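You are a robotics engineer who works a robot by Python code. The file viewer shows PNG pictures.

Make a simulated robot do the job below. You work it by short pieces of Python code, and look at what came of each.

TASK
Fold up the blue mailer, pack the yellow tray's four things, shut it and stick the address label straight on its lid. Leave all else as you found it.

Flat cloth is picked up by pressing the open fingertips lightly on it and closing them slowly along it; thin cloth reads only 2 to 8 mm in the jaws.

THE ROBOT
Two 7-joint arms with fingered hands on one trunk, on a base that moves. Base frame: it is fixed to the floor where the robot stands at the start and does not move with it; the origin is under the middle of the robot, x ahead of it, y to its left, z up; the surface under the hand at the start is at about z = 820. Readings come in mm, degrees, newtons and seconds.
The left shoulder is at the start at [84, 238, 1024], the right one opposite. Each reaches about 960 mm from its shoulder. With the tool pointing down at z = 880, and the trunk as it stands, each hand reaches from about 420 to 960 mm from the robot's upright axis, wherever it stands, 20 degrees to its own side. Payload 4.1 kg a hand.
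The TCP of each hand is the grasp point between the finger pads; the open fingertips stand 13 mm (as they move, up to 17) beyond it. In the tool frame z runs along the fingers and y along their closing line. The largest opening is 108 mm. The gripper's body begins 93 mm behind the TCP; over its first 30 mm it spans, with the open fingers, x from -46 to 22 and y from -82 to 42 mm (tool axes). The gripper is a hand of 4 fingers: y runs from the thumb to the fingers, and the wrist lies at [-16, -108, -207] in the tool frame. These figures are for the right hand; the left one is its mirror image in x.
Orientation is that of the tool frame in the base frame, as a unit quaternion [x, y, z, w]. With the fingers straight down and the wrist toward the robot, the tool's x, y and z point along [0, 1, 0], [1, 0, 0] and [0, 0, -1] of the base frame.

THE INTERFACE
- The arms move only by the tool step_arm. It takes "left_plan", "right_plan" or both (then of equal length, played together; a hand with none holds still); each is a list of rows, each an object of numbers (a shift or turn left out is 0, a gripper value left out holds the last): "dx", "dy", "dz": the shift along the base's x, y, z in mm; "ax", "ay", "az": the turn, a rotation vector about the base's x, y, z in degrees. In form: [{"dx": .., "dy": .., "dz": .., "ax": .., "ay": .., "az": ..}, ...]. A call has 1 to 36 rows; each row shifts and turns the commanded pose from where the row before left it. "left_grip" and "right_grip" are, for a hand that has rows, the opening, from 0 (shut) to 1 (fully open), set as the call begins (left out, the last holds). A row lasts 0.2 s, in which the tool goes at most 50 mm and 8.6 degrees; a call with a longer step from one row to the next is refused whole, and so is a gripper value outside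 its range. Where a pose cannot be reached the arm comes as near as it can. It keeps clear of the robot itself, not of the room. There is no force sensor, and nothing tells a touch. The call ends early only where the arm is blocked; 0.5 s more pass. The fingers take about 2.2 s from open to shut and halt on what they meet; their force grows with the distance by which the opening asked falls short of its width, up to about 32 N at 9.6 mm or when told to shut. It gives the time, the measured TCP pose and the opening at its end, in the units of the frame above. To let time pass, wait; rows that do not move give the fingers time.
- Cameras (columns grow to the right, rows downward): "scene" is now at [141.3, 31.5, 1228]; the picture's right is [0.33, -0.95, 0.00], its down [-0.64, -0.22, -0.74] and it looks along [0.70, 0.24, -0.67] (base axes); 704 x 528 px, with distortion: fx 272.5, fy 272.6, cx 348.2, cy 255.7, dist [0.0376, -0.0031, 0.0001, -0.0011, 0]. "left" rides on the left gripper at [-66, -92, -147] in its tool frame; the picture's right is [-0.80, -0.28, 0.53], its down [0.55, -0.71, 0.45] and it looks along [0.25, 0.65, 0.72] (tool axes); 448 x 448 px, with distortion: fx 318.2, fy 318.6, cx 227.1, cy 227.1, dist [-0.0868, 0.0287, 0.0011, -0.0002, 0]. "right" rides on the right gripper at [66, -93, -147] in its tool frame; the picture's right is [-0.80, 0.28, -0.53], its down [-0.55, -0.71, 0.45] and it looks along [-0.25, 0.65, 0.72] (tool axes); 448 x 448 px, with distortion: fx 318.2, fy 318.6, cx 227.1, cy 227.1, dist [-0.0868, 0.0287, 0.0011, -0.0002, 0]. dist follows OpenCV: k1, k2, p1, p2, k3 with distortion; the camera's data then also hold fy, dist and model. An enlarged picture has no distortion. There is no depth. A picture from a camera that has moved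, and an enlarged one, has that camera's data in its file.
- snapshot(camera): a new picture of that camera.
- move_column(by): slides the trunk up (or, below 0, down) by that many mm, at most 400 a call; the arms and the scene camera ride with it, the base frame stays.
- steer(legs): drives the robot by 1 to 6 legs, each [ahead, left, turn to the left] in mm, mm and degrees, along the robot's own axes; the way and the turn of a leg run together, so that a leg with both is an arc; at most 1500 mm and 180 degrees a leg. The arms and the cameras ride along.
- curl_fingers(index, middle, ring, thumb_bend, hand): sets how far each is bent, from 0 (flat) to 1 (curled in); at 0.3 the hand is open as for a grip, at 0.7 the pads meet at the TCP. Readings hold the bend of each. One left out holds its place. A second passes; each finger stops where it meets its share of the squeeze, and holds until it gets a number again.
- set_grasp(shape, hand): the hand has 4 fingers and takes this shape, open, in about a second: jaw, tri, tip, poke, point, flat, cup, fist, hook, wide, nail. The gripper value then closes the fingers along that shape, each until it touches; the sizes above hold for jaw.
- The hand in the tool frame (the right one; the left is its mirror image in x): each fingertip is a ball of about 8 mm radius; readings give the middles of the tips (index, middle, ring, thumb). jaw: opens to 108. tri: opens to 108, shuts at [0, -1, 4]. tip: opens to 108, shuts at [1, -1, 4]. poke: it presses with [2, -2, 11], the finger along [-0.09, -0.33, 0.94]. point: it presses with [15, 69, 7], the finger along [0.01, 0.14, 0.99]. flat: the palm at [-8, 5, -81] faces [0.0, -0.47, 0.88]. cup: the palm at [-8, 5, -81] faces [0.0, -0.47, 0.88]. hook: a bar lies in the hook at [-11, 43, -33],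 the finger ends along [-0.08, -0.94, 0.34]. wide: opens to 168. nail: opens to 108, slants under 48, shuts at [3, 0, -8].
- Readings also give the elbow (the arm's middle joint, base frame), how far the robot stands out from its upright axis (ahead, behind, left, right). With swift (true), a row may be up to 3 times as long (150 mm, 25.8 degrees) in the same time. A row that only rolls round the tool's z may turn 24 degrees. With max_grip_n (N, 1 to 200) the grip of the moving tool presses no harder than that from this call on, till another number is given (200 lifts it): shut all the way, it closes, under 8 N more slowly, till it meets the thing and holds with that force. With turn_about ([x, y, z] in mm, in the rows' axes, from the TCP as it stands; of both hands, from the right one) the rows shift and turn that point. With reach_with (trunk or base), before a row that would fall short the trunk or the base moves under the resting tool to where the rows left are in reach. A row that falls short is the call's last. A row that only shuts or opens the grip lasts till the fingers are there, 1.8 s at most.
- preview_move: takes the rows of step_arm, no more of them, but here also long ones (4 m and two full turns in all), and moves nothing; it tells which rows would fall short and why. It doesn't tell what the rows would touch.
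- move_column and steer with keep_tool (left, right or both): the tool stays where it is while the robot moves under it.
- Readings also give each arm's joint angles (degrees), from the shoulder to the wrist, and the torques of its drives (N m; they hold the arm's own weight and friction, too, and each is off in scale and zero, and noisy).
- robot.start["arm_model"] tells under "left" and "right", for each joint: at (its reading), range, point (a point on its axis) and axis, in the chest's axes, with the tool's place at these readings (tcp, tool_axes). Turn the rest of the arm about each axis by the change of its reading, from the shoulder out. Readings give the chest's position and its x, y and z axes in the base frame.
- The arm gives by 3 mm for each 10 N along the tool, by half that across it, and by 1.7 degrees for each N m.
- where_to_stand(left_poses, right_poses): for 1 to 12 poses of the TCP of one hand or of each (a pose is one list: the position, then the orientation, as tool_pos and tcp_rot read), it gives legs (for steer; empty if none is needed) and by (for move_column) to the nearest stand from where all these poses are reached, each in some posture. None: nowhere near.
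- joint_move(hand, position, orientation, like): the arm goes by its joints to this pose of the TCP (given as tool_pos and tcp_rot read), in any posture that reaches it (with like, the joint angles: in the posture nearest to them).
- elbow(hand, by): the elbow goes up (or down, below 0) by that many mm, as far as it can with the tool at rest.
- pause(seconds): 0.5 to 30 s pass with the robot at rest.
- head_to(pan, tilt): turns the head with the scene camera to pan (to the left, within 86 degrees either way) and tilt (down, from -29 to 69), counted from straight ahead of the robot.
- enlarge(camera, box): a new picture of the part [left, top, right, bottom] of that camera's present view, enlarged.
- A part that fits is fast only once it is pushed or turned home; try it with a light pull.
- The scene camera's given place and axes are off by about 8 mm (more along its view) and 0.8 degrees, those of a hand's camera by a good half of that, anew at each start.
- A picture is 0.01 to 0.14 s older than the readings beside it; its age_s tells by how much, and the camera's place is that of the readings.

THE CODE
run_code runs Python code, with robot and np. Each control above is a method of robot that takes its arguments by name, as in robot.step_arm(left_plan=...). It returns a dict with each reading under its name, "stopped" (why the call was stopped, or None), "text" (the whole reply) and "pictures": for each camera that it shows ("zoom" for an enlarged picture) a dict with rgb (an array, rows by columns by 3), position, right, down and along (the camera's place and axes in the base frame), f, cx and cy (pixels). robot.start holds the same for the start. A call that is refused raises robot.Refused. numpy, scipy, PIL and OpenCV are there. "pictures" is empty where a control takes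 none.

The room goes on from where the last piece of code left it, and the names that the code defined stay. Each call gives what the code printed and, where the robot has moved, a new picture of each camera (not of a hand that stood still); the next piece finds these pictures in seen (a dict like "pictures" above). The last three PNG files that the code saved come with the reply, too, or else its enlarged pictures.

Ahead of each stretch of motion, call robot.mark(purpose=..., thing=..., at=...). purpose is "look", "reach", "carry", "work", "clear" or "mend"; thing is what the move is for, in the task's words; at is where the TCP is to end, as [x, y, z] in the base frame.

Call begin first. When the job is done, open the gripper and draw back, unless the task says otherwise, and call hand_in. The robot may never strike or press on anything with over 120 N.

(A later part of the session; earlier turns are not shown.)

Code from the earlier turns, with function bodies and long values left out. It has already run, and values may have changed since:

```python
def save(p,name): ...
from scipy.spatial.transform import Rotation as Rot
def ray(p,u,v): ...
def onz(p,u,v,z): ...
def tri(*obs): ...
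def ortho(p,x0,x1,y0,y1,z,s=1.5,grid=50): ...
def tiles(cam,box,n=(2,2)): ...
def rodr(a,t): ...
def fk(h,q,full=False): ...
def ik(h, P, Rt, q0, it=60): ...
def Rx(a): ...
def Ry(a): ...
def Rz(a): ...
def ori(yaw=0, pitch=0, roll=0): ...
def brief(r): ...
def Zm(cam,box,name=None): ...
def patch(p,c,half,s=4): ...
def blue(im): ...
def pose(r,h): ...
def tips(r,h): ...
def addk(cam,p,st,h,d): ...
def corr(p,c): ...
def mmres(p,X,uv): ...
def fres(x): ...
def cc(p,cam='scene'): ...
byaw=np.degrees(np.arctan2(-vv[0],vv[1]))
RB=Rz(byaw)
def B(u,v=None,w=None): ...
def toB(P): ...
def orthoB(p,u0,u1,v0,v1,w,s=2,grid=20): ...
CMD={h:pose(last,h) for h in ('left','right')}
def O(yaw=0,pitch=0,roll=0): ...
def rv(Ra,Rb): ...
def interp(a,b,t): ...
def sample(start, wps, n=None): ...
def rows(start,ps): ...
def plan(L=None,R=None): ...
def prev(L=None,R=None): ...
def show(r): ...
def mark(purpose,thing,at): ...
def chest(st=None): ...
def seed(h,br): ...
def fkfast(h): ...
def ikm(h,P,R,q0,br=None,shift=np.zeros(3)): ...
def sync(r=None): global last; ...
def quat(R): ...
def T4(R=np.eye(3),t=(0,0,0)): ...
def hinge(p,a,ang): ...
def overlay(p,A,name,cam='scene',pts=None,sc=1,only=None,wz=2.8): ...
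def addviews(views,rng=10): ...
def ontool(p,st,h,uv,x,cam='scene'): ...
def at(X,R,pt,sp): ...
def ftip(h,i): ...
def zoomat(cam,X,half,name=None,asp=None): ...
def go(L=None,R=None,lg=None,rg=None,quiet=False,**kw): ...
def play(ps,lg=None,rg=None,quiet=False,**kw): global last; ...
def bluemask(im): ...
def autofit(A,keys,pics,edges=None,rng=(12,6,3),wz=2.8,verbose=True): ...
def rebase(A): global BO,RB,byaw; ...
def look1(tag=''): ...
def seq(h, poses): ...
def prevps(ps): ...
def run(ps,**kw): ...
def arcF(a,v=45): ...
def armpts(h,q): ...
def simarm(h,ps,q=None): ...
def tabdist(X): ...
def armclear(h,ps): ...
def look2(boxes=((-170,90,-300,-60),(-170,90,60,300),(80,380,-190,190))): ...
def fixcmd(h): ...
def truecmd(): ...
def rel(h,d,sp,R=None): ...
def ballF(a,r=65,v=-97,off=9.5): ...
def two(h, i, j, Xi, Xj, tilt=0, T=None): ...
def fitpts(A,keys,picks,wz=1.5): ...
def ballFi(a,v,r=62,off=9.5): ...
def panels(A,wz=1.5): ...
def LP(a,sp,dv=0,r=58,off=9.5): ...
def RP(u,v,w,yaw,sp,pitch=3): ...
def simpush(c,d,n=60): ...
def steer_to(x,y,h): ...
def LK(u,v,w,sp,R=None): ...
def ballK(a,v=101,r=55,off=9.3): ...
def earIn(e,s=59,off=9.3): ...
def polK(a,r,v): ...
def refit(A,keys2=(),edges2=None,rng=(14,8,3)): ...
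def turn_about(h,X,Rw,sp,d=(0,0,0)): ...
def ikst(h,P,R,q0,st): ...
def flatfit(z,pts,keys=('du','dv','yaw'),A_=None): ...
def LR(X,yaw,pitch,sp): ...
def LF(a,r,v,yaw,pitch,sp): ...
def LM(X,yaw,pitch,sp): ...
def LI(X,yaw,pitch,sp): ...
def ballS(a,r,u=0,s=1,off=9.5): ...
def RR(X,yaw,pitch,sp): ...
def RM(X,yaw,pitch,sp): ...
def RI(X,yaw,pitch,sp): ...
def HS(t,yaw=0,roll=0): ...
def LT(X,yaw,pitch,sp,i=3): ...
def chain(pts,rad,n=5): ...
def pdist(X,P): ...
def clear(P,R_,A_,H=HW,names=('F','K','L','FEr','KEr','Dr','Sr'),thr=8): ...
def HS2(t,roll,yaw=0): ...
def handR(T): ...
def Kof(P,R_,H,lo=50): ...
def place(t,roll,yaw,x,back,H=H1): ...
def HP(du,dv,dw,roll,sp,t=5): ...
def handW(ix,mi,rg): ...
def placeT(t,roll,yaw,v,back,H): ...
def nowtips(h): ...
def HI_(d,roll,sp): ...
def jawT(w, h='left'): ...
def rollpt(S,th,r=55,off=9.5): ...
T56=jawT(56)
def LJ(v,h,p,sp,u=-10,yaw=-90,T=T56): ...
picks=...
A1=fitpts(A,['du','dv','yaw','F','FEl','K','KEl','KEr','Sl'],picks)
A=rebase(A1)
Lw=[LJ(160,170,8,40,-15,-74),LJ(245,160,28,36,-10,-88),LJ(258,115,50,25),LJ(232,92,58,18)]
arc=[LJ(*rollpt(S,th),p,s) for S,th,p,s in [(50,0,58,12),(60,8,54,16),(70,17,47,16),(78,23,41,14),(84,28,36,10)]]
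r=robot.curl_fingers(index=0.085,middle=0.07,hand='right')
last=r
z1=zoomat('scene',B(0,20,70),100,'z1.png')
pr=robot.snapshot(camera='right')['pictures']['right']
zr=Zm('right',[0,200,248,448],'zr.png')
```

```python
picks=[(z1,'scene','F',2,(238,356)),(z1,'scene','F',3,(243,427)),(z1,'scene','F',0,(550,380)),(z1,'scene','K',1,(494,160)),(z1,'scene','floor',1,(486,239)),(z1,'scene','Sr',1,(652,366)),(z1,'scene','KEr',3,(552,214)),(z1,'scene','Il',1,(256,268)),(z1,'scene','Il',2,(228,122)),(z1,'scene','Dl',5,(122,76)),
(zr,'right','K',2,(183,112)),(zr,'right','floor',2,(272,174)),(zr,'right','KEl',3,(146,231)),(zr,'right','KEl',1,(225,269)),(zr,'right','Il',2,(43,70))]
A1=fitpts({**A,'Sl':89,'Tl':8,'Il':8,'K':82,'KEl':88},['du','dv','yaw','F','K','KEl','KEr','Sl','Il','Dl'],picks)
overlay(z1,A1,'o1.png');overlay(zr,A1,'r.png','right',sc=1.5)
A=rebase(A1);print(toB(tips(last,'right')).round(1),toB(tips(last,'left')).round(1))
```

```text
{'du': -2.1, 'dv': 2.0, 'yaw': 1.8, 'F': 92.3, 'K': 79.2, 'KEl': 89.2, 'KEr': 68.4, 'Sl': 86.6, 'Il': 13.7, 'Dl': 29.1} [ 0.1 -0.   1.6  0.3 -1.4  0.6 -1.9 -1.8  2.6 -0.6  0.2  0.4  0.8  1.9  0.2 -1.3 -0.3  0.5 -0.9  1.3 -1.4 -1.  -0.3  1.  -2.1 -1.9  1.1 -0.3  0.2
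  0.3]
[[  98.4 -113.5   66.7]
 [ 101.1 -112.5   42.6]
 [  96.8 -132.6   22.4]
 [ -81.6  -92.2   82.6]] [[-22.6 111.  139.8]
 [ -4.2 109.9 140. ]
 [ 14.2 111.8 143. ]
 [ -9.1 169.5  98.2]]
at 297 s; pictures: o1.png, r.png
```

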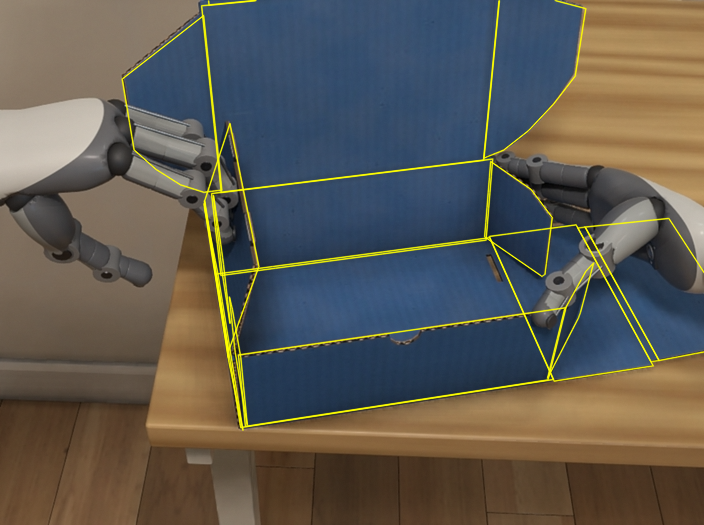

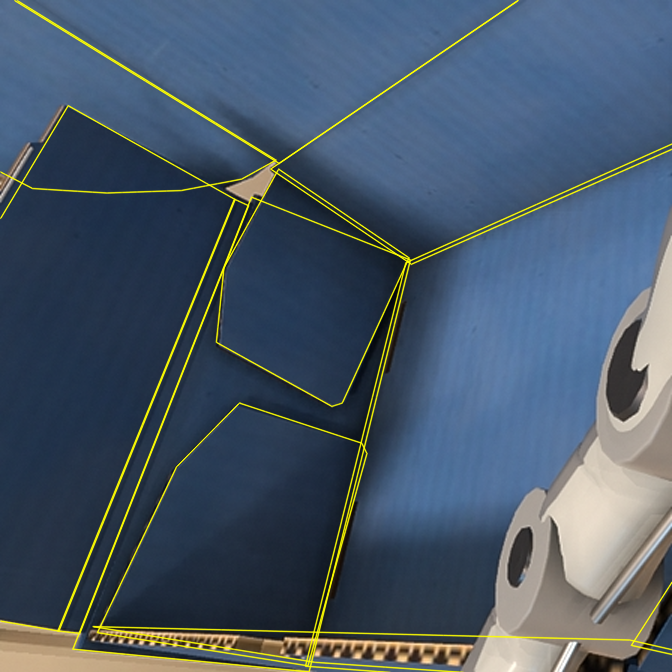

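```python
r=robot.curl_fingers(index=0.16,middle=0.14,hand='right');last=r;show(r);print(r['right_bend'],r['right_fingertips'])
z1=zoomat('scene',B(0,20,70),100,'z1.png')
zr=Zm('right',[0,200,248,448],'zr.png')
```

```text
t 298.2 stopped None
  left B [-12.6 142.4 122.2] err [0.9 1.  0.6] [0.1 0.2 0. ] jaw 55.9 q [38, 55, -36, 111, 116, -42, -48]
     tips [[-22.4, 111.3, 139.8], [-3.8, 110.6, 138.7], [14.4, 112.2, 143.0], [-8.9, 169.8, 98.2]]
  right B [  4.6 -90.5  72.8] err [ 4.  -3.4  4.3] [-0.1  1.8 -0.9] fingers 157.6 q [46, 61, -62, 101, 133, -13, 27]
     tips [[89.6, -105.6, 67.5], [90.9, -105.3, 44.2], [97.9, -133.4, 23.0], [-81.1, -93.9, 83.8]]
[0.14, 0.14, 0.0, 0.05] [[11.1, 85.3, -9.3], [-10.7, 91.4, -3.7], [-35.2, 105.5, -25.9], [-9.6, -85.3, -10.1]]
at 298 s; pictures: scene, right, z1.png, zr.png
```

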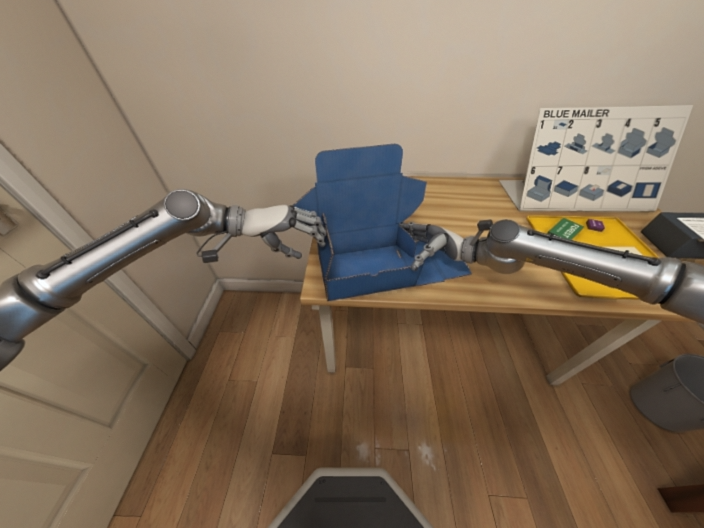

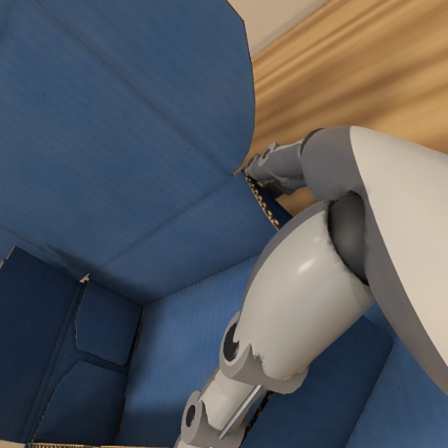

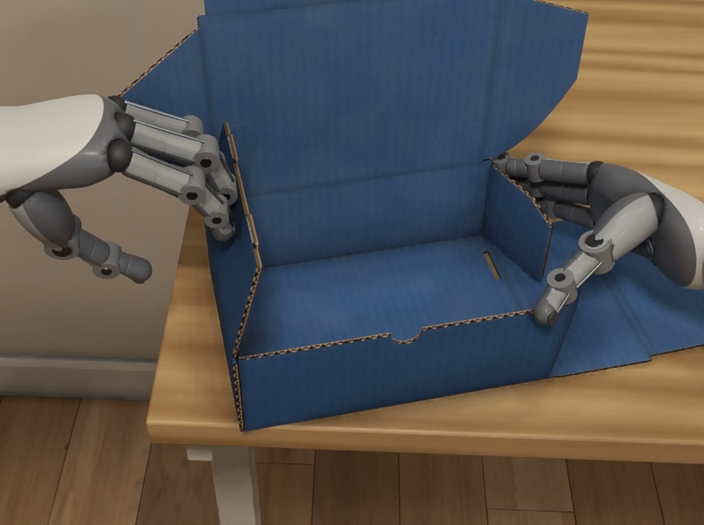

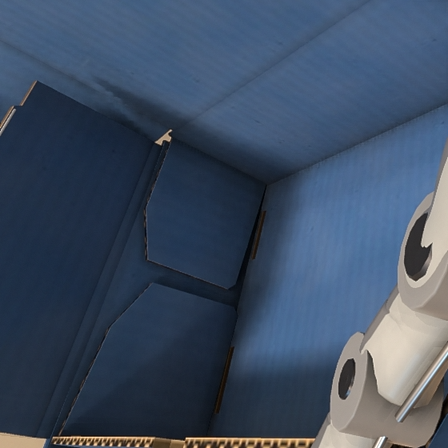

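```python
picks=[(z1,'scene','F',2,(239,359)),(z1,'scene','F',3,(246,430)),(z1,'scene','F',0,(550,376)),(z1,'scene','K',1,(494,162)),(z1,'scene','floor',1,(482,235)),(z1,'scene','Sr',1,(651,360)),(z1,'scene','KEr',3,(553,224)),(z1,'scene','Il',1,(260,269)),(z1,'scene','Il',2,(226,123)),
(zr,'right','K',2,(171,134)),(zr,'right','floor',2,(266,184)),(zr,'right','KEl',3,(146,260)),(zr,'right','KEl',1,(236,287)),(zr,'right','Il',2,(37,81))]
A1=fitpts({**A,'K':85},['du','dv','yaw','F','K','KEl','KEr','Sl','Il'],picks)
overlay(z1,A1,'o1.png');overlay(zr,A1,'r.png','right',sc=1.5)
A=rebase(A1);print(toB(tips(last,'right')).round(1),toB(tips(last,'left')).round(1),byaw)
```

```text
{'du': -2.4, 'dv': 1.8, 'yaw': 1.6, 'F': 92.5, 'K': 86.6, 'KEl': 90.1, 'KEr': 66.7, 'Sl': 87.3, 'Il': 13.1} [ 0.7 -0.1  0.8  0.3 -1.1  0.4 -2.6 -0.8  2.2 -0.2  0.2 -0.1  0.9  1.7  0.3 -0.4 -0.5  0.8 -2.1 -0.4  0.5  0.7  0.3 -0.4 -0.7 -1.  -0.  -0.5]
[[  89.  -109.9   67.5]
 [  90.3 -109.6   44.2]
 [  96.5 -137.9   23. ]
 [ -81.3  -93.4   83.8]] [[-16.9 110.1 139.8]
 [  1.7 108.9 138.7]
 [ 19.9 109.9 143. ]
 [ -1.8 168.2  98.2]] 26.33856554298291
at 298 s; pictures: o1.png, r.png
```

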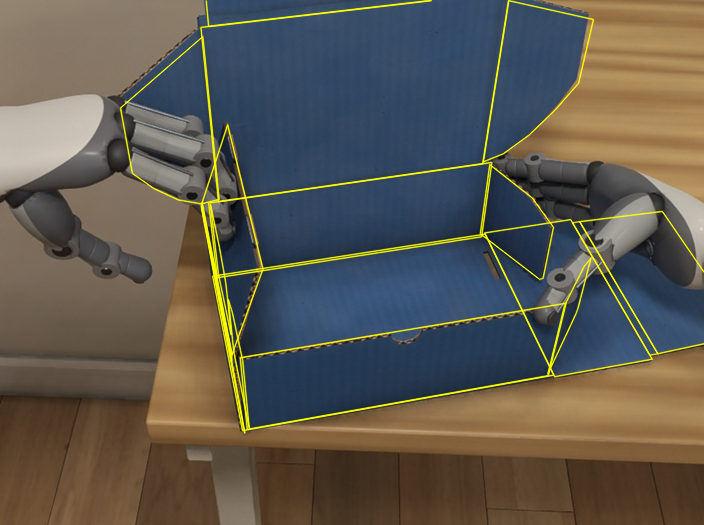

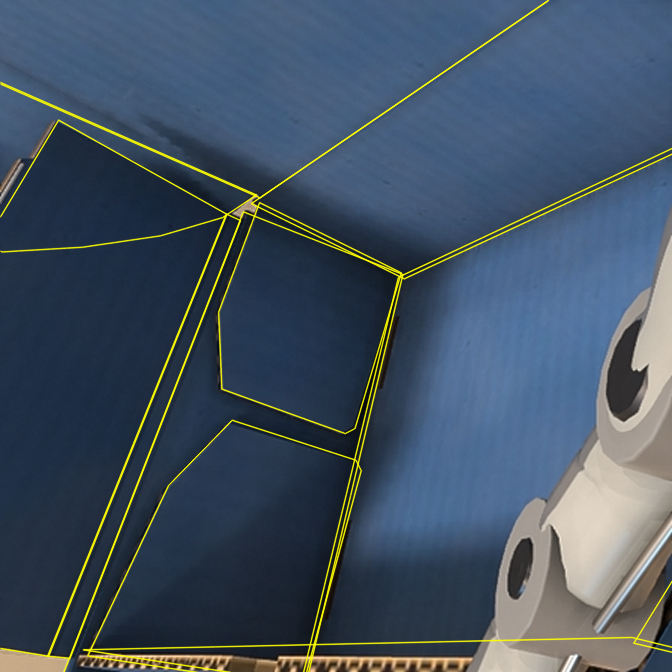

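```python
def LJr(th,r_,sp,p=None,T=T56,vt=125.9):
    v,h=rollpt(90,th,r_);g=np.linalg.norm((T[1]-T[3])[1:])
    if p is None: p=np.degrees(np.arccos(min(1,(vt-v)/g)))
    return LJ(v,h,p,sp,u=-4,T=T)
Lw=[LJr(35,55,10,36),LJr(48,54,11,35),LJr(62,53,11,33),LJr(76,51,10,30),LJr(90,50,9),LJr(105,52,9),LJr(120,55,8)]
for w in Lw: print(toB(w[0]+T56@w[1].T).round(1)[[1,3]].tolist())
Rw=[rel('right',(-2.5,0,0),1.5),rel('right',(-2.5,0.01,0),0.001)]
mark('work','blue mailer left inner wall',Lw[-1][0])
r=go(Lw,Rw)
z1=zoomat('scene',B(0,40,60),90,'z1.png')
zr=Zm('right',[0,200,248,448],'zr.png')
```

```text
[[-4.0, 90.3, 135.7], [-10.9, 149.4, 94.6]]
[[-4.0, 79.6, 128.1], [-10.9, 139.4, 88.1]]
[[-4.0, 70.3, 117.8], [-10.9, 131.5, 79.9]]
[[-4.0, 64.8, 105.7], [-10.9, 127.9, 71.0]]
[[-4.0, 61.4, 93.1], [-10.9, 126.6, 62.5]]
[[-4.0, 58.2, 78.7], [-10.9, 126.4, 55.8]]
[[-4.0, 58.0, 63.0], [-10.9, 126.4, 40.6]]
t 301.0 stopped None
  left B [-13.3  94.   54.6] err [ 0.7  0.7 -0.2] [-0.2  0.2 -0.2] jaw 56.7 q [49, 52, -57, 113, 86, -38, -21]
     tips [[-22.3, 58.9, 62.9], [-3.7, 58.0, 62.3], [14.4, 59.9, 66.3], [-10.3, 127.2, 39.3]]
  right B [  1.1 -91.6  72.7] err [ 3.1 -2.7  4.2] [-0.1  1.7 -0.5] fingers 154.4 q [46, 62, -62, 102, 133, -13, 27]
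     tips [[84.6, -105.7, 68.3], [87.2, -108.2, 44.3], [93.7, -136.5, 23.1], [-83.9, -93.5, 82.8]]
  elbows [-158.  568.  232.] [-412. -411.  261.]
at 301 s; pictures: scene, right, left, z1.png, zr.png
```

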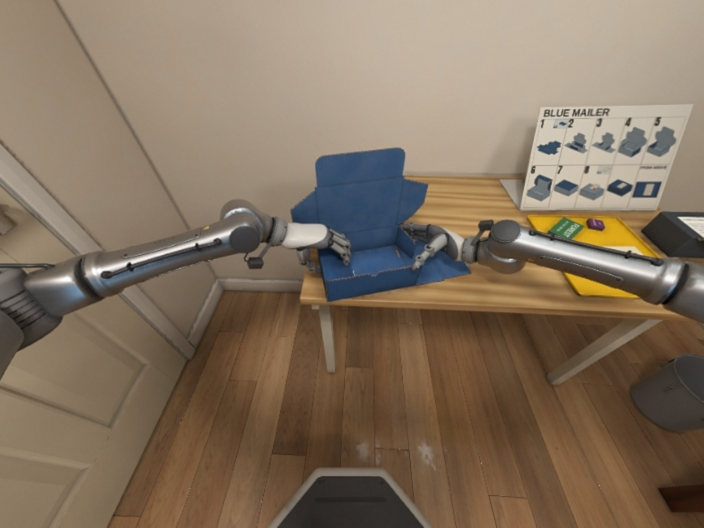

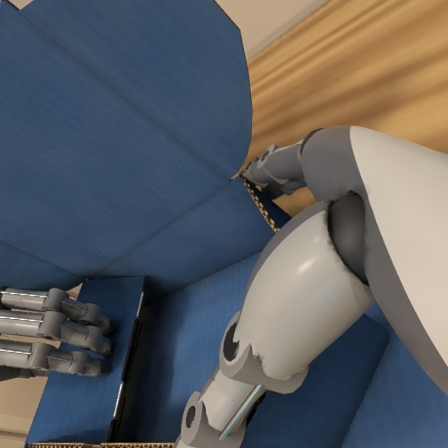

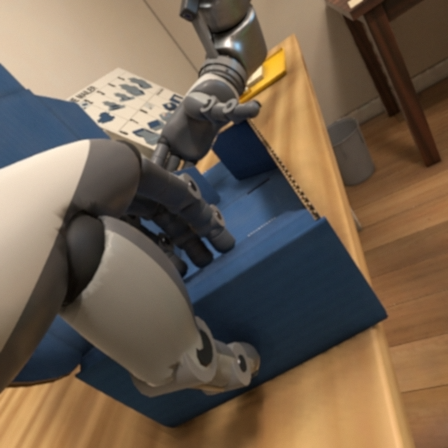

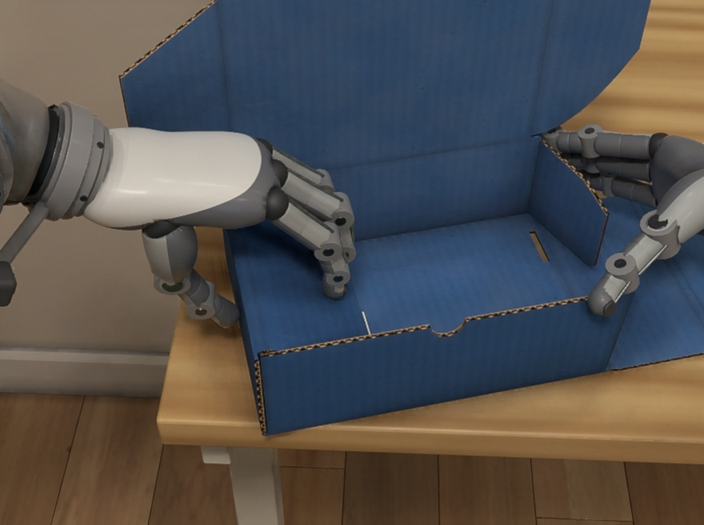

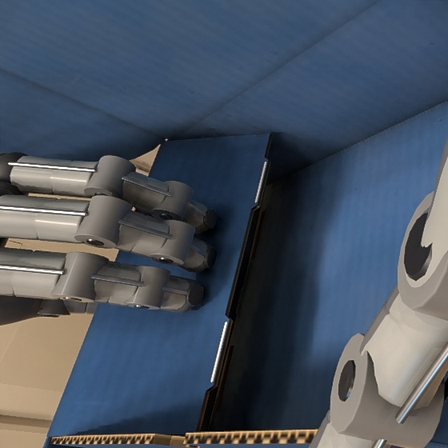

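```python
def LC(w,h,p,u=-4,vt=126.6):
    T=jawT(w);R_=O(-90,p);P=B(u,0,h)-R_@T[1];P=P+RB[:,1]*(vt-toB(P+R_@T[3])[1]);return (P,R_,10)
Lp=[LC(38,45,13),LC(28,37,8),LC(18,31,5),LC(9.3,28,3),LC(9.3,27,3),LC(9.3,26,3)]
for w,wd in zip(Lp,(38,28,18,9,9,9)): print(toB(w[0]).round(1),toB(w[0]+jawT(wd)@w[1].T).round(1)[[1,3]].tolist())
mark('work','blue mailer left inner wall (press out)',Lp[-1][0])
r=run(seq('left',Lp),lg=0.0)
z1=zoomat('scene',B(0,70,40),70,'z1.png')
zr=Zm('right',[60,260,220,420],'zr.png')
```

```text
[-14.  100.6  42.8] [[-4.0, 73.4, 45.0], [-12.2, 126.6, 34.1]]
[-14.  104.7  37.9] [[-4.0, 82.4, 37.0], [-12.9, 126.6, 32.1]]
[-14.  109.2  33.5] [[-4.0, 92.0, 31.0], [-13.7, 126.6, 29.1]]
[-14.  113.3  31.3] [[-4.0, 100.6, 28.0], [-14.3, 126.5, 27.7]]
[-14.  113.3  30.3] [[-4.0, 100.6, 27.0], [-14.3, 126.5, 26.7]]
[-14.  113.3  29.3] [[-4.0, 100.6, 26.0], [-14.3, 126.5, 25.7]]
t 302.7 stopped None
  left B [-12.9 112.9  28.4] err [ 1.1 -0.4 -0.9] [-0.2 -0.2  0.4] jaw 45.7 q [55, 50, -63, 112, 77, -49, -11]
     tips [[-21.6, 76.8, 26.4], [-2.7, 76.9, 27.2], [14.5, 78.8, 30.3], [-11.9, 134.4, 23.7]]
  right B [  1.  -91.7  72.9] err [ 2.9 -2.8  4.4] [ 0.   1.6 -0.6] fingers 153.7 q [46, 62, -62, 102, 133, -13, 27]
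     tips [[84.4, -105.9, 68.6], [87.0, -108.4, 44.7], [93.6, -136.6, 23.3], [-84.0, -93.6, 82.9]]
  elbows [-137.  551.  251.] [-413. -415.  262.]
at 303 s; pictures: scene, left, z1.png, zr.png
```

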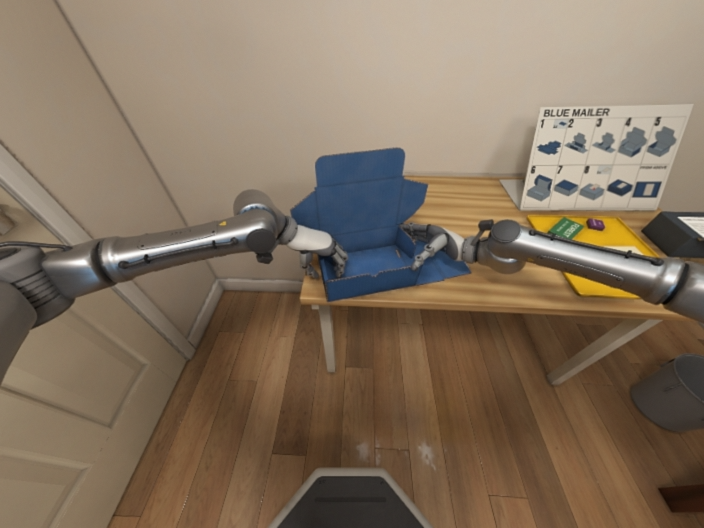

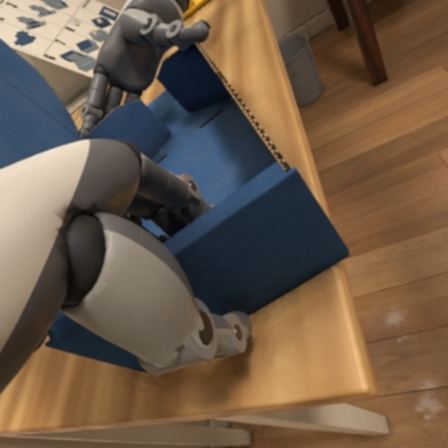

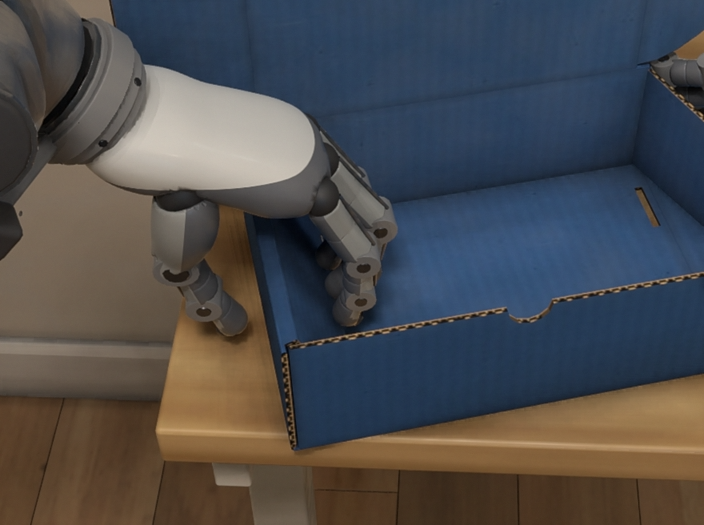

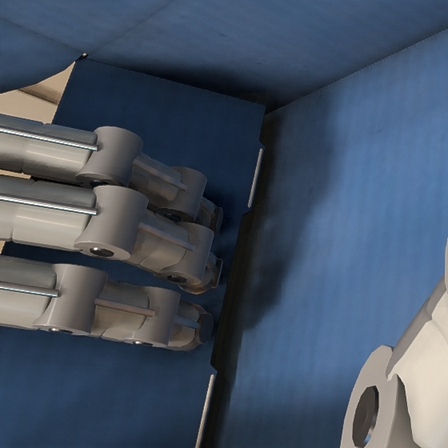

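```python
r=run(seq('left',[Lp[-1]]*6),lg=0.0);print(r['left_fingertips'],r['left_bend'])
z1=zoomat('scene',B(0,70,40),70,'z1.png')
zr=Zm('right',[60,260,220,420],'zr.png')
```

```text
t 306.3 stopped None
  left B [-11.3 119.3  25.7] err [ 2.7  6.  -3.6] [ 0.1 -0.   0.4] jaw 19.5 q [54, 50, -63, 112, 77, -50, -11]
     tips [[-20.1, 99.4, 24.5], [-1.0, 99.2, 25.5], [15.1, 98.4, 28.5], [-14.3, 119.6, 26.4]]
  right B [  0.5 -93.1  71.5] err [ 2.5 -4.3  3. ] [-0.3  1.6 -0.5] fingers 155.0 q [46, 62, -61, 101, 133, -14, 27]
     tips [[83.4, -108.8, 65.8], [86.6, -109.9, 43.4], [93.1, -138.2, 22.2], [-84.5, -95.0, 81.5]]
  elbows [-142.  550.  250.] [-415. -415.  261.]
[[-8.9, 19.7, 2.2], [10.2, 20.1, 1.2], [26.3, 21.1, -1.7], [-3.0, -0.3, -0.7]] [0.63, 0.62, 0.61, 0.74]
at 306 s; pictures: scene, left, z1.png, zr.png
```

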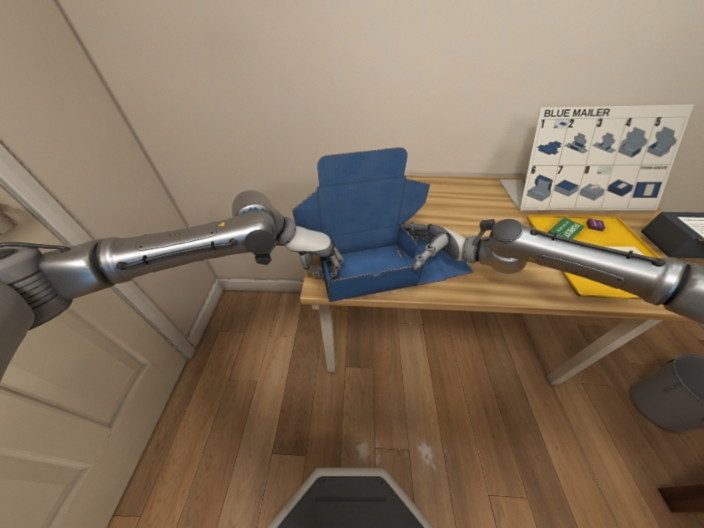

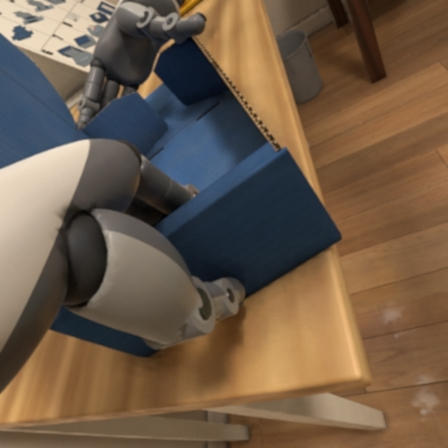

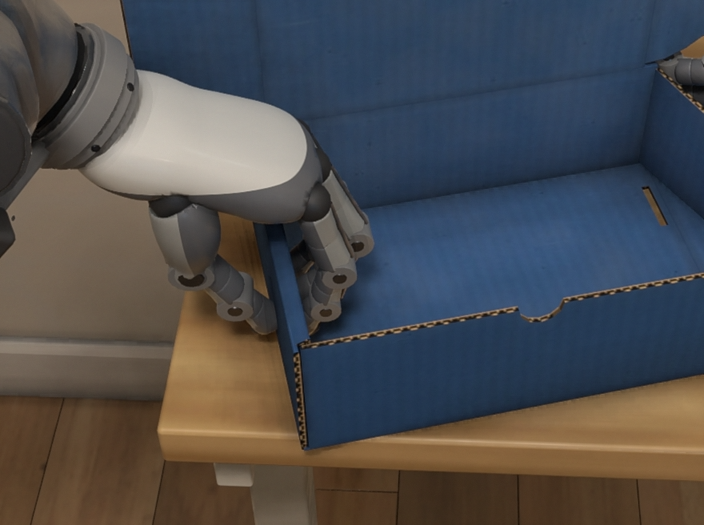

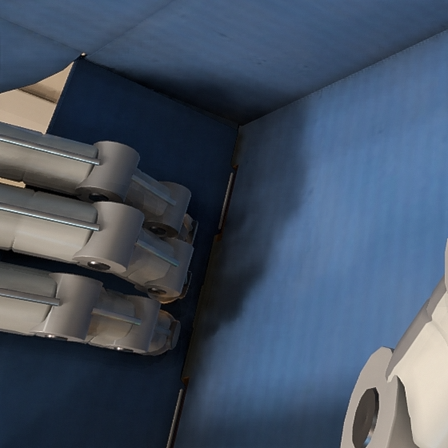

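```python
za=Zm('right',[115,295,170,350],'za.png');zb=Zm('right',[100,375,155,430],'zb.png')
zc=zoomat('scene',B(0,108,30),40,'zc.png')
print([l for l in last['text'].split('\n') if l.split(':')[0] not in last])
```

```text
[]
at 306 s; pictures: za.png, zb.png, zc.png
```

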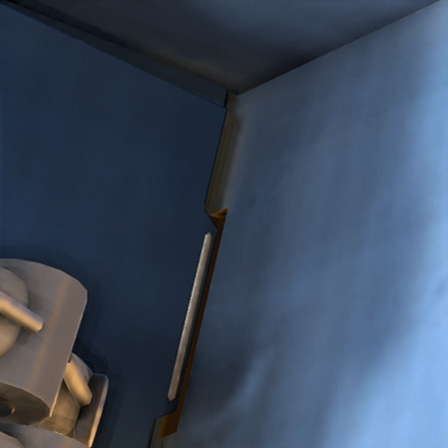

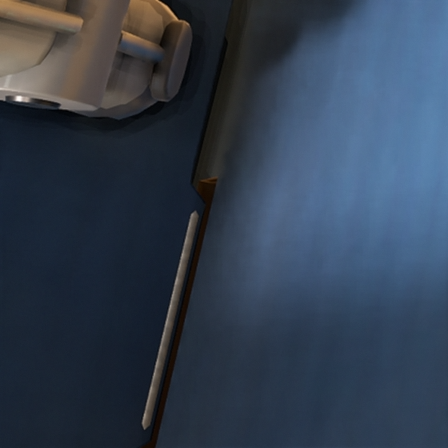

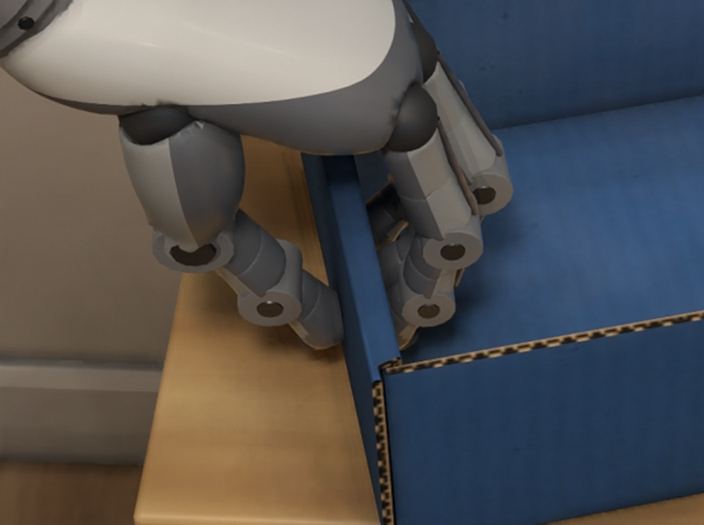

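```python
Lw=[rel('left',(1,7,0),7),rel('left',(1,7,-9),5),rel('left',(1,7,-15),3)]
mark('work','blue mailer left inner wall (press down)',Lw[-1][0])
r=go(Lw,None);print(r['left_fingertips'],r['left_joint torques'])
za=Zm('right',[115,295,170,350],'za.png');zb=Zm('right',[100,375,155,430],'zb.png')
zc=zoomat('scene',B(0,108,30),40,'zc.png')
```

```text
t 307.8 stopped None
  left B [-12.1 122.8  23.4] err [0.9 2.5 9.1] [-0.6 -0.2  0. ] jaw 17.3 q [54, 51, -63, 112, 78, -49, -12]
     tips [[-22.0, 101.6, 21.4], [-2.3, 100.9, 22.9], [14.8, 101.1, 26.7], [-15.0, 120.9, 23.7]]
  right B [  0.1 -92.8  72.4] err [ 2.  -4.   3.9] [-0.2  1.5 -0.3] fingers 154.8 q [46, 61, -61, 101, 133, -14, 26]
     tips [[84.8, -109.1, 66.7], [86.3, -109.2, 44.4], [93.0, -137.5, 23.3], [-85.0, -95.1, 82.2]]
  elbows [-142.  552.  252.] [-412. -412.  261.]
[[-9.9, 21.0, 3.3], [9.8, 21.8, 1.9], [26.9, 21.9, -1.8], [-2.9, 1.9, -0.2]] [11.79, 3.98, 1.18, -0.77, -0.41, 0.13, -0.22]
at 308 s; pictures: scene, za.png, zb.png, zc.png
```

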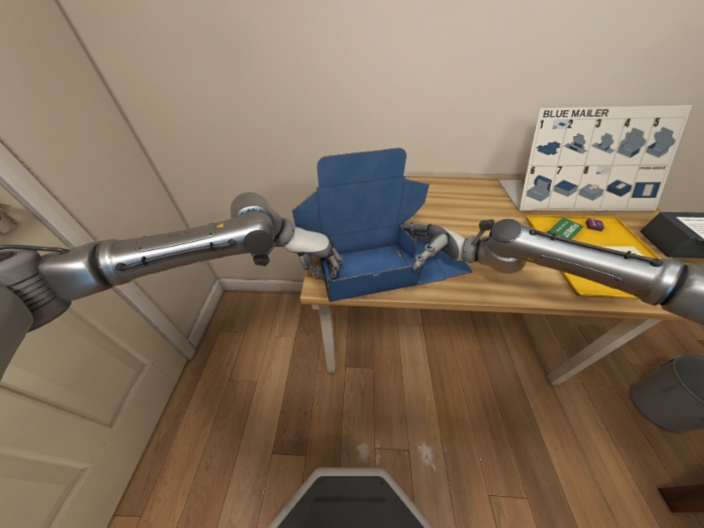

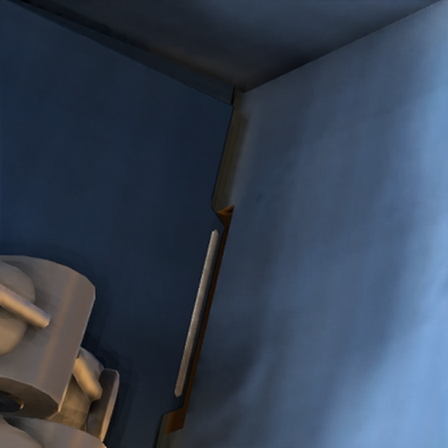

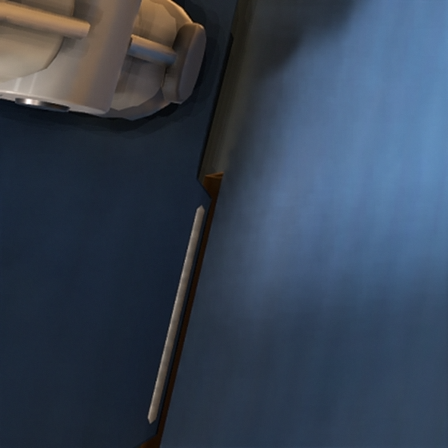

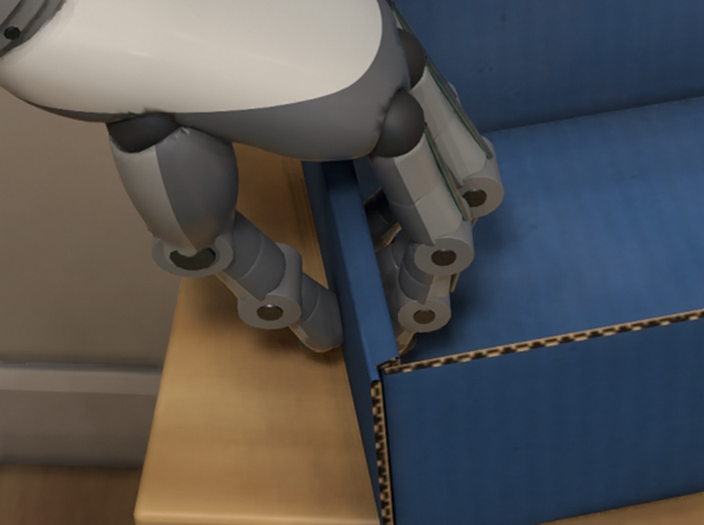

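```python
Xp=B(-12,111,22)
Rv=lambda a:Rot.from_rotvec(RB[:,0]*np.radians(a)).as_matrix()
P0,R0=CMD['left'];Xc=P0+R0@np.array([0,11,1.5])
Lw=[turn_about('left',Xc,Rv(7),4,d=(0,0,-2)),turn_about('left',Xc,Rv(14),4,d=(0,0,-5))]
print(toB(Xc).round(1),[toB(w[0]+np.array(last['left_fingertips'])@w[1].T).round(1)[[1,3]].tolist() for w in Lw])
r=go(Lw,None);print(r['left_fingertips'],r['left_joint torques'])
za=Zm('right',[115,295,170,350],'za.png');zb=Zm('right',[100,375,155,430],'zb.png')
zc=zoomat('scene',B(0,108,30),40,'zc.png')
```

```text
[-13.  109.2  13.4] [[[-3.2, 98.5, 10.3], [-15.9, 118.2, 13.7]], [[-3.2, 98.7, 6.0], [-15.9, 117.8, 11.8]]]
t 308.9 stopped None
  left B [-11.5 121.3  24.1] err [ 1.5  1.5 12.1] [-1.  -0.4  0.1] jaw 18.1 q [61, 46, -68, 109, 75, -61, -5]
     tips [[-20.5, 103.0, 19.5], [-2.3, 101.5, 19.5], [15.6, 102.7, 22.0], [-14.7, 121.0, 23.2]]
  right B [ -0.3 -92.9  72.5] err [ 1.7 -4.   4. ] [-0.2  1.5 -0.3] fingers 154.8 q [46, 61, -61, 101, 133, -14, 26]
     tips [[84.4, -109.2, 66.8], [85.9, -109.2, 44.5], [92.6, -137.5, 23.4], [-85.3, -95.1, 82.3]]
  elbows [-123.  510.  271.] [-412. -412.  261.]
[[-9.0, 18.8, 1.3], [9.2, 20.3, 1.1], [27.1, 18.7, -1.0], [-3.2, 0.4, 0.8]] [9.35, 2.26, -2.4, -2.38, -0.43, 0.17, -0.22]
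at 309 s; pictures: scene, left, za.png, zb.png, zc.png
```

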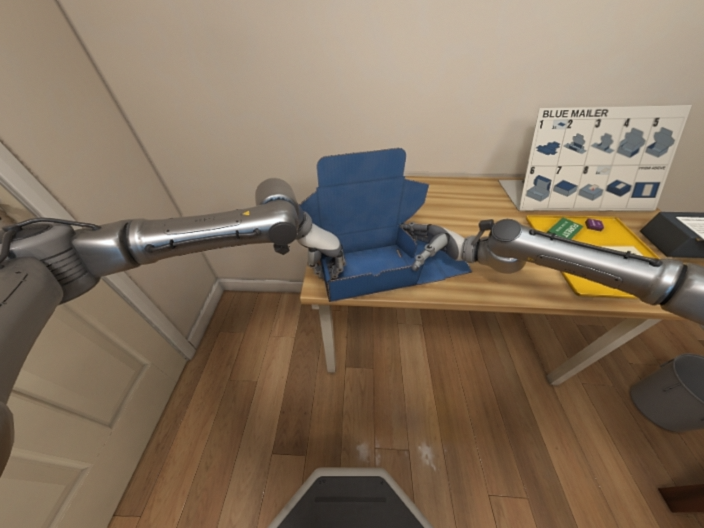

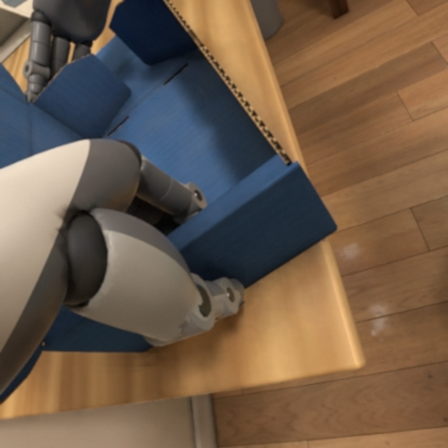

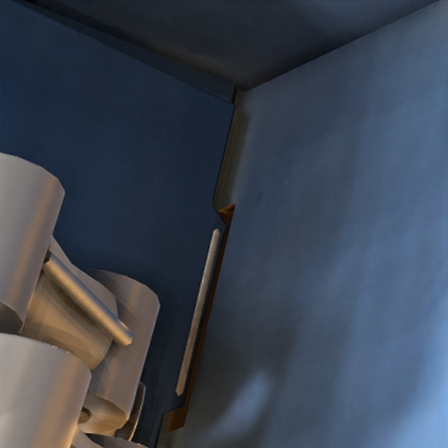

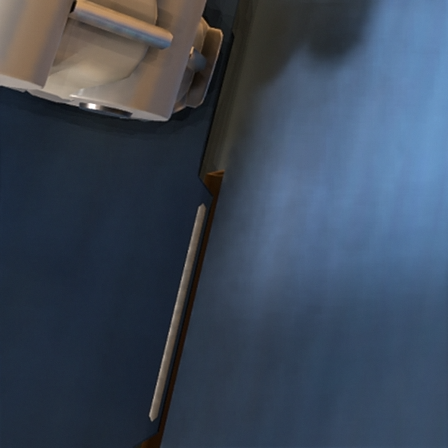

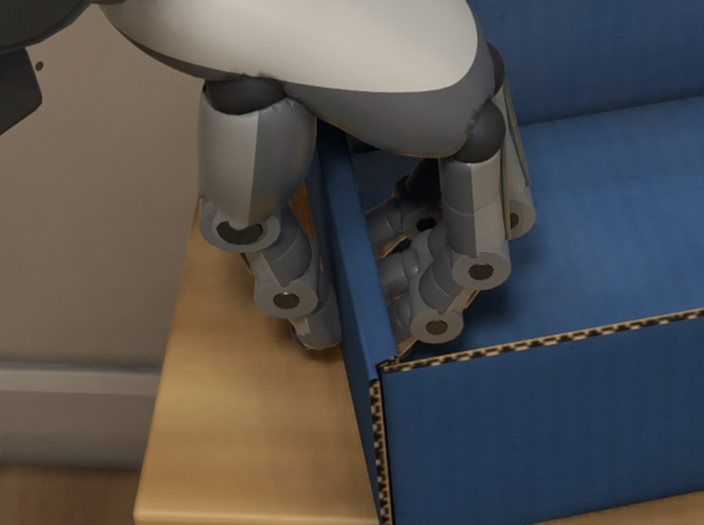

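```python
z1=zoomat('scene',B(0,20,50),80,'z1.png')
zc=zoomat('scene',B(-72,110,75),14,'zc.png')
zl=zoomat('left',B(-72,112,78),30,'zl.png')
```

```text
at 309 s; pictures: z1.png, zc.png, zl.png
```

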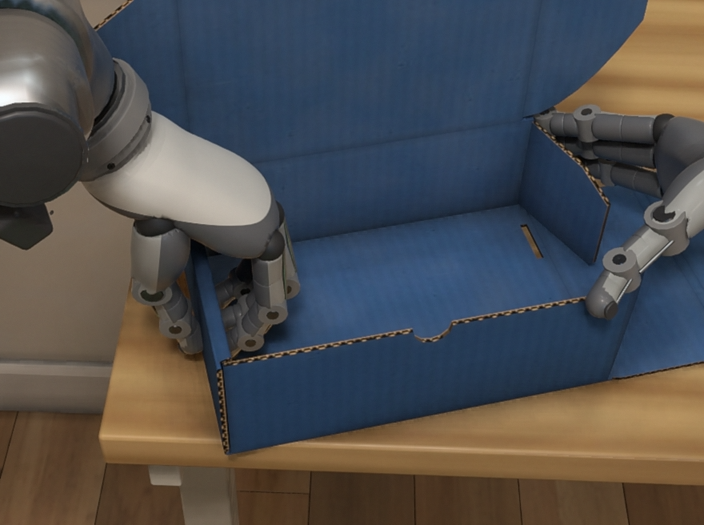

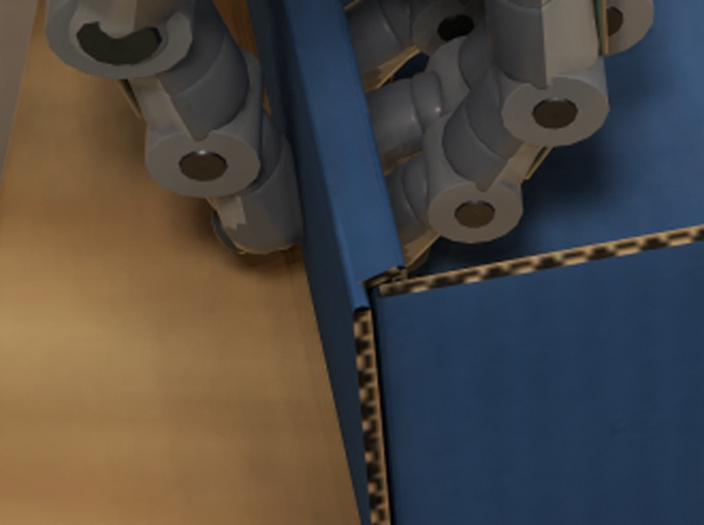

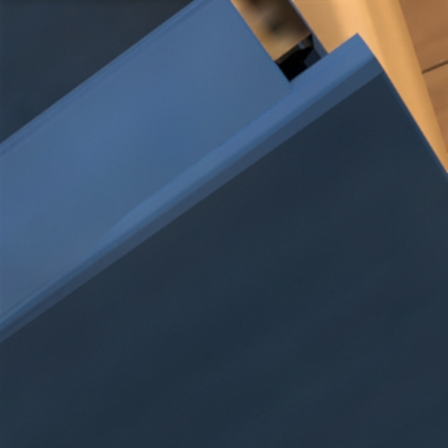

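```python
Lw=[rel('left',(0,0,7),2.5),rel('left',(0,0,7.01),0.005)]
r=go(Lw,None,lg=0.0,max_grip_n=6);print(r['left_fingertips'],r['left_bend'])
za=Zm('right',[115,295,170,350],'za.png');zb=Zm('right',[100,375,155,430],'zb.png')
zc=zoomat('scene',B(-72,110,75),14,'zc.png')
```

```text
t 310.4 stopped None
  left B [-10.8 121.1  19.9] err [2.2 1.4 0.9] [-0.   0.   0.3] jaw 16.3 q [61, 46, -68, 110, 75, -61, -4]
     tips [[-18.8, 100.3, 12.3], [-2.0, 97.1, 12.2], [16.7, 99.4, 16.3], [-12.4, 122.8, 17.8]]
  right B [  0.4 -93.   72.1] err [ 2.4 -4.1  3.6] [-0.1  1.7 -0.4] fingers 154.7 q [46, 62, -61, 101, 133, -13, 27]
     tips [[84.3, -108.5, 66.8], [86.5, -109.4, 43.7], [93.1, -137.7, 22.4], [-84.6, -95.1, 82.3]]
  elbows [-115.  510.  270.] [-413. -414.  262.]
[[-8.1, 21.9, 3.5], [8.7, 25.1, 3.0], [27.4, 22.1, -0.6], [-1.6, -1.2, 2.4]] [0.6, 0.58, 0.6, 0.73]
at 310 s; pictures: scene, left, za.png, zb.png, zc.png
```

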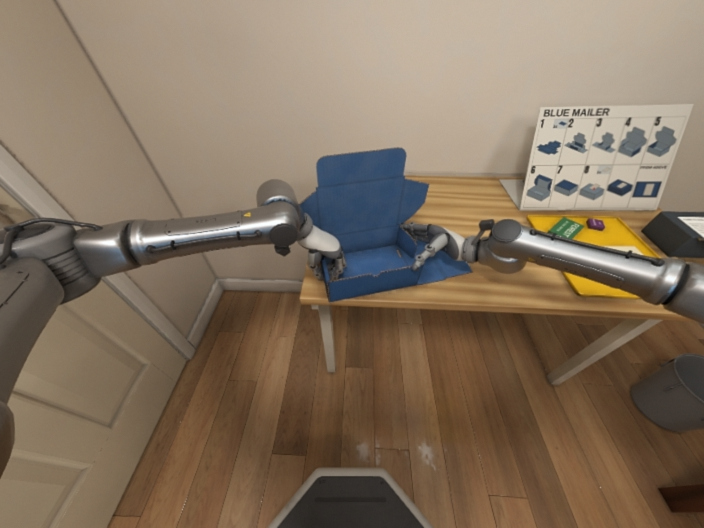

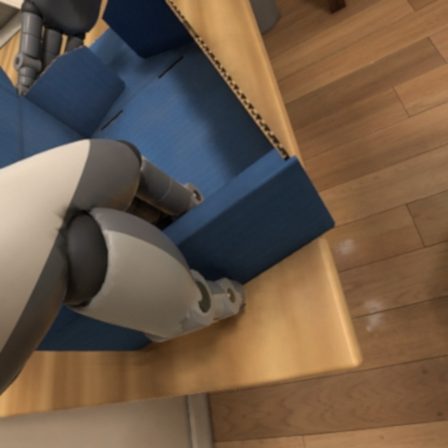

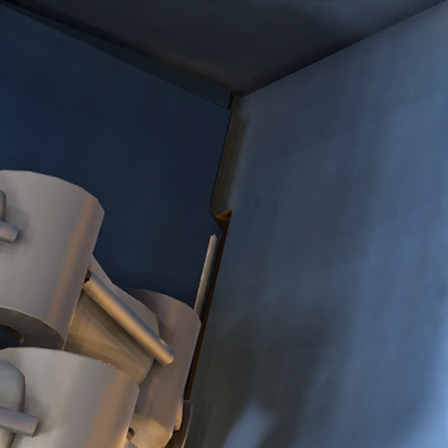

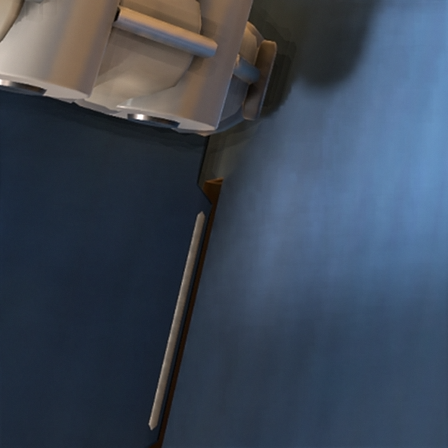

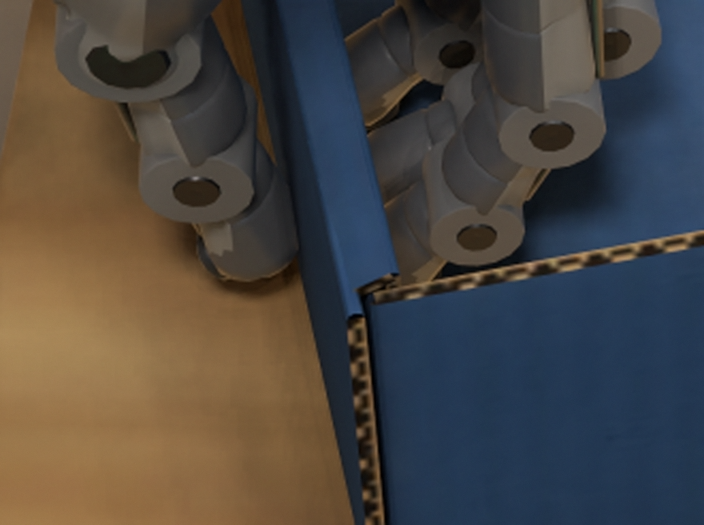

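```python
P0,R0=CMD['left'];Xc=P0+R0@np.array([0,11,1.5])
Lw=[rel('left',(0,-0.5,0.5),0.3),turn_about('left',Xc,Rv(-8),3,d=(0,-8,6))]
mark('work','blue mailer left inner wall (check that it holds)',Lw[-1][0])
r=go(Lw,None,lg=0.3,max_grip_n=200);print(r['left_fingertips'],r['left_bend'])
za=Zm('right',[115,295,170,350],'za.png');zb=Zm('right',[100,375,155,430],'zb.png')
zc=zoomat('scene',B(-72,110,75),14,'zc.png')
```

```text
t 316.9 stopped None
  left B [-11.3 113.   21.1] err [ 1.7  0.9 -2.4] [ 0.  -0.1  0.1] jaw 37.7 q [58, 48, -65, 111, 75, -55, -8]
     tips [[-20.1, 82.5, 14.7], [-2.2, 83.8, 16.5], [17.0, 87.5, 19.8], [-9.4, 137.6, 19.5]]
  right B [  0.4 -92.5  72. ] err [ 2.4 -3.7  3.5] [-0.1  1.7 -0.3] fingers 154.7 q [46, 62, -61, 101, 133, -14, 27]
     tips [[84.3, -107.9, 66.8], [86.5, -108.9, 43.7], [93.1, -137.2, 22.5], [-84.6, -94.8, 82.1]]
  elbows [-128.  529.  258.] [-413. -414.  262.]
[[-8.9, 30.8, 4.8], [9.0, 29.4, 3.1], [28.2, 25.6, 0.0], [1.9, -24.5, 2.9]] [0.52, 0.54, 0.57, 0.59]
at 317 s; pictures: scene, left, za.png, zb.png, zc.png
```

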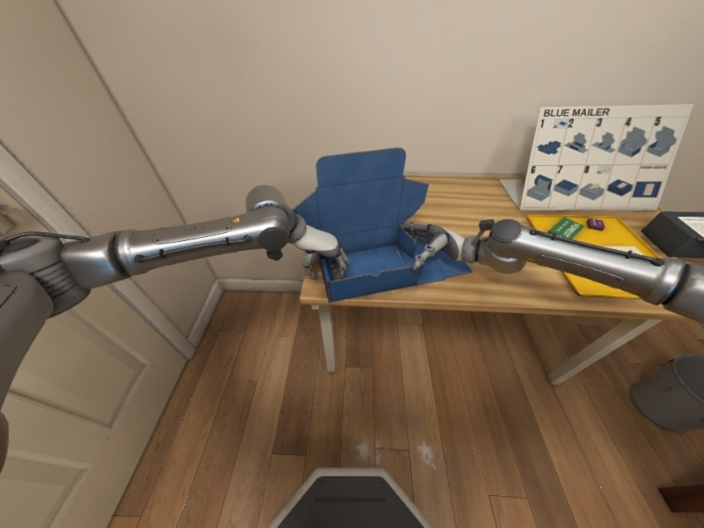

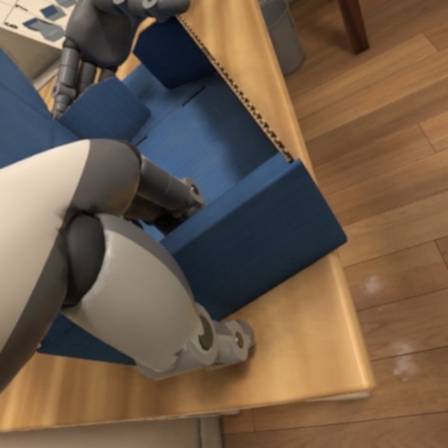

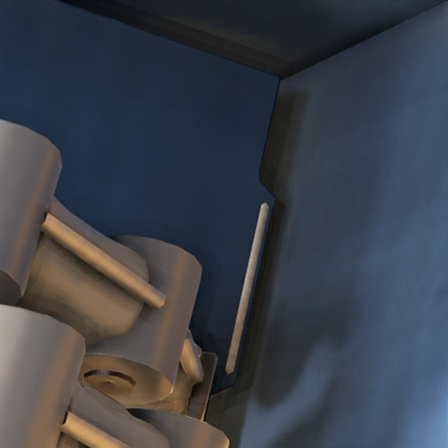

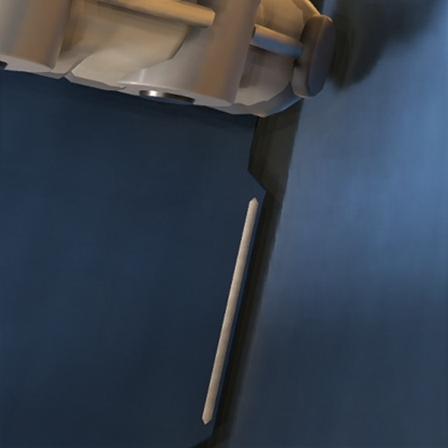

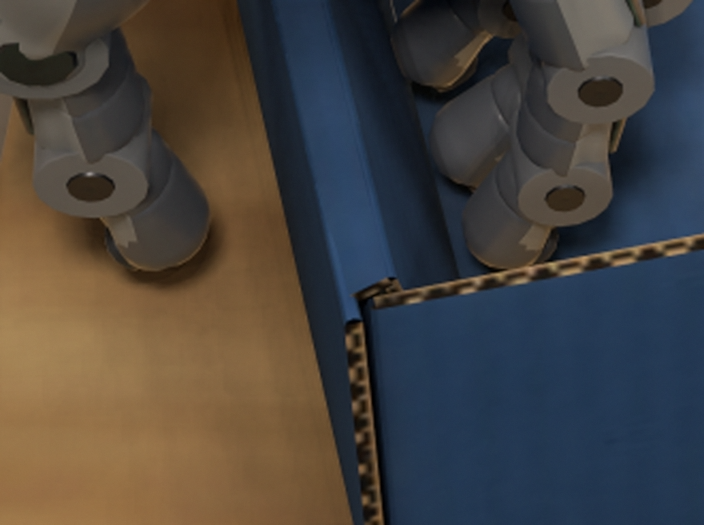

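```python
z1=zoomat('scene',B(0,20,50),80,'z1.png')
zr=Zm('right',[50,245,120,315],'zr.png')
zr2=Zm('right',[205,140,275,210],'zr2.png')
```

```text
at 317 s; pictures: z1.png, zr.png, zr2.png
```

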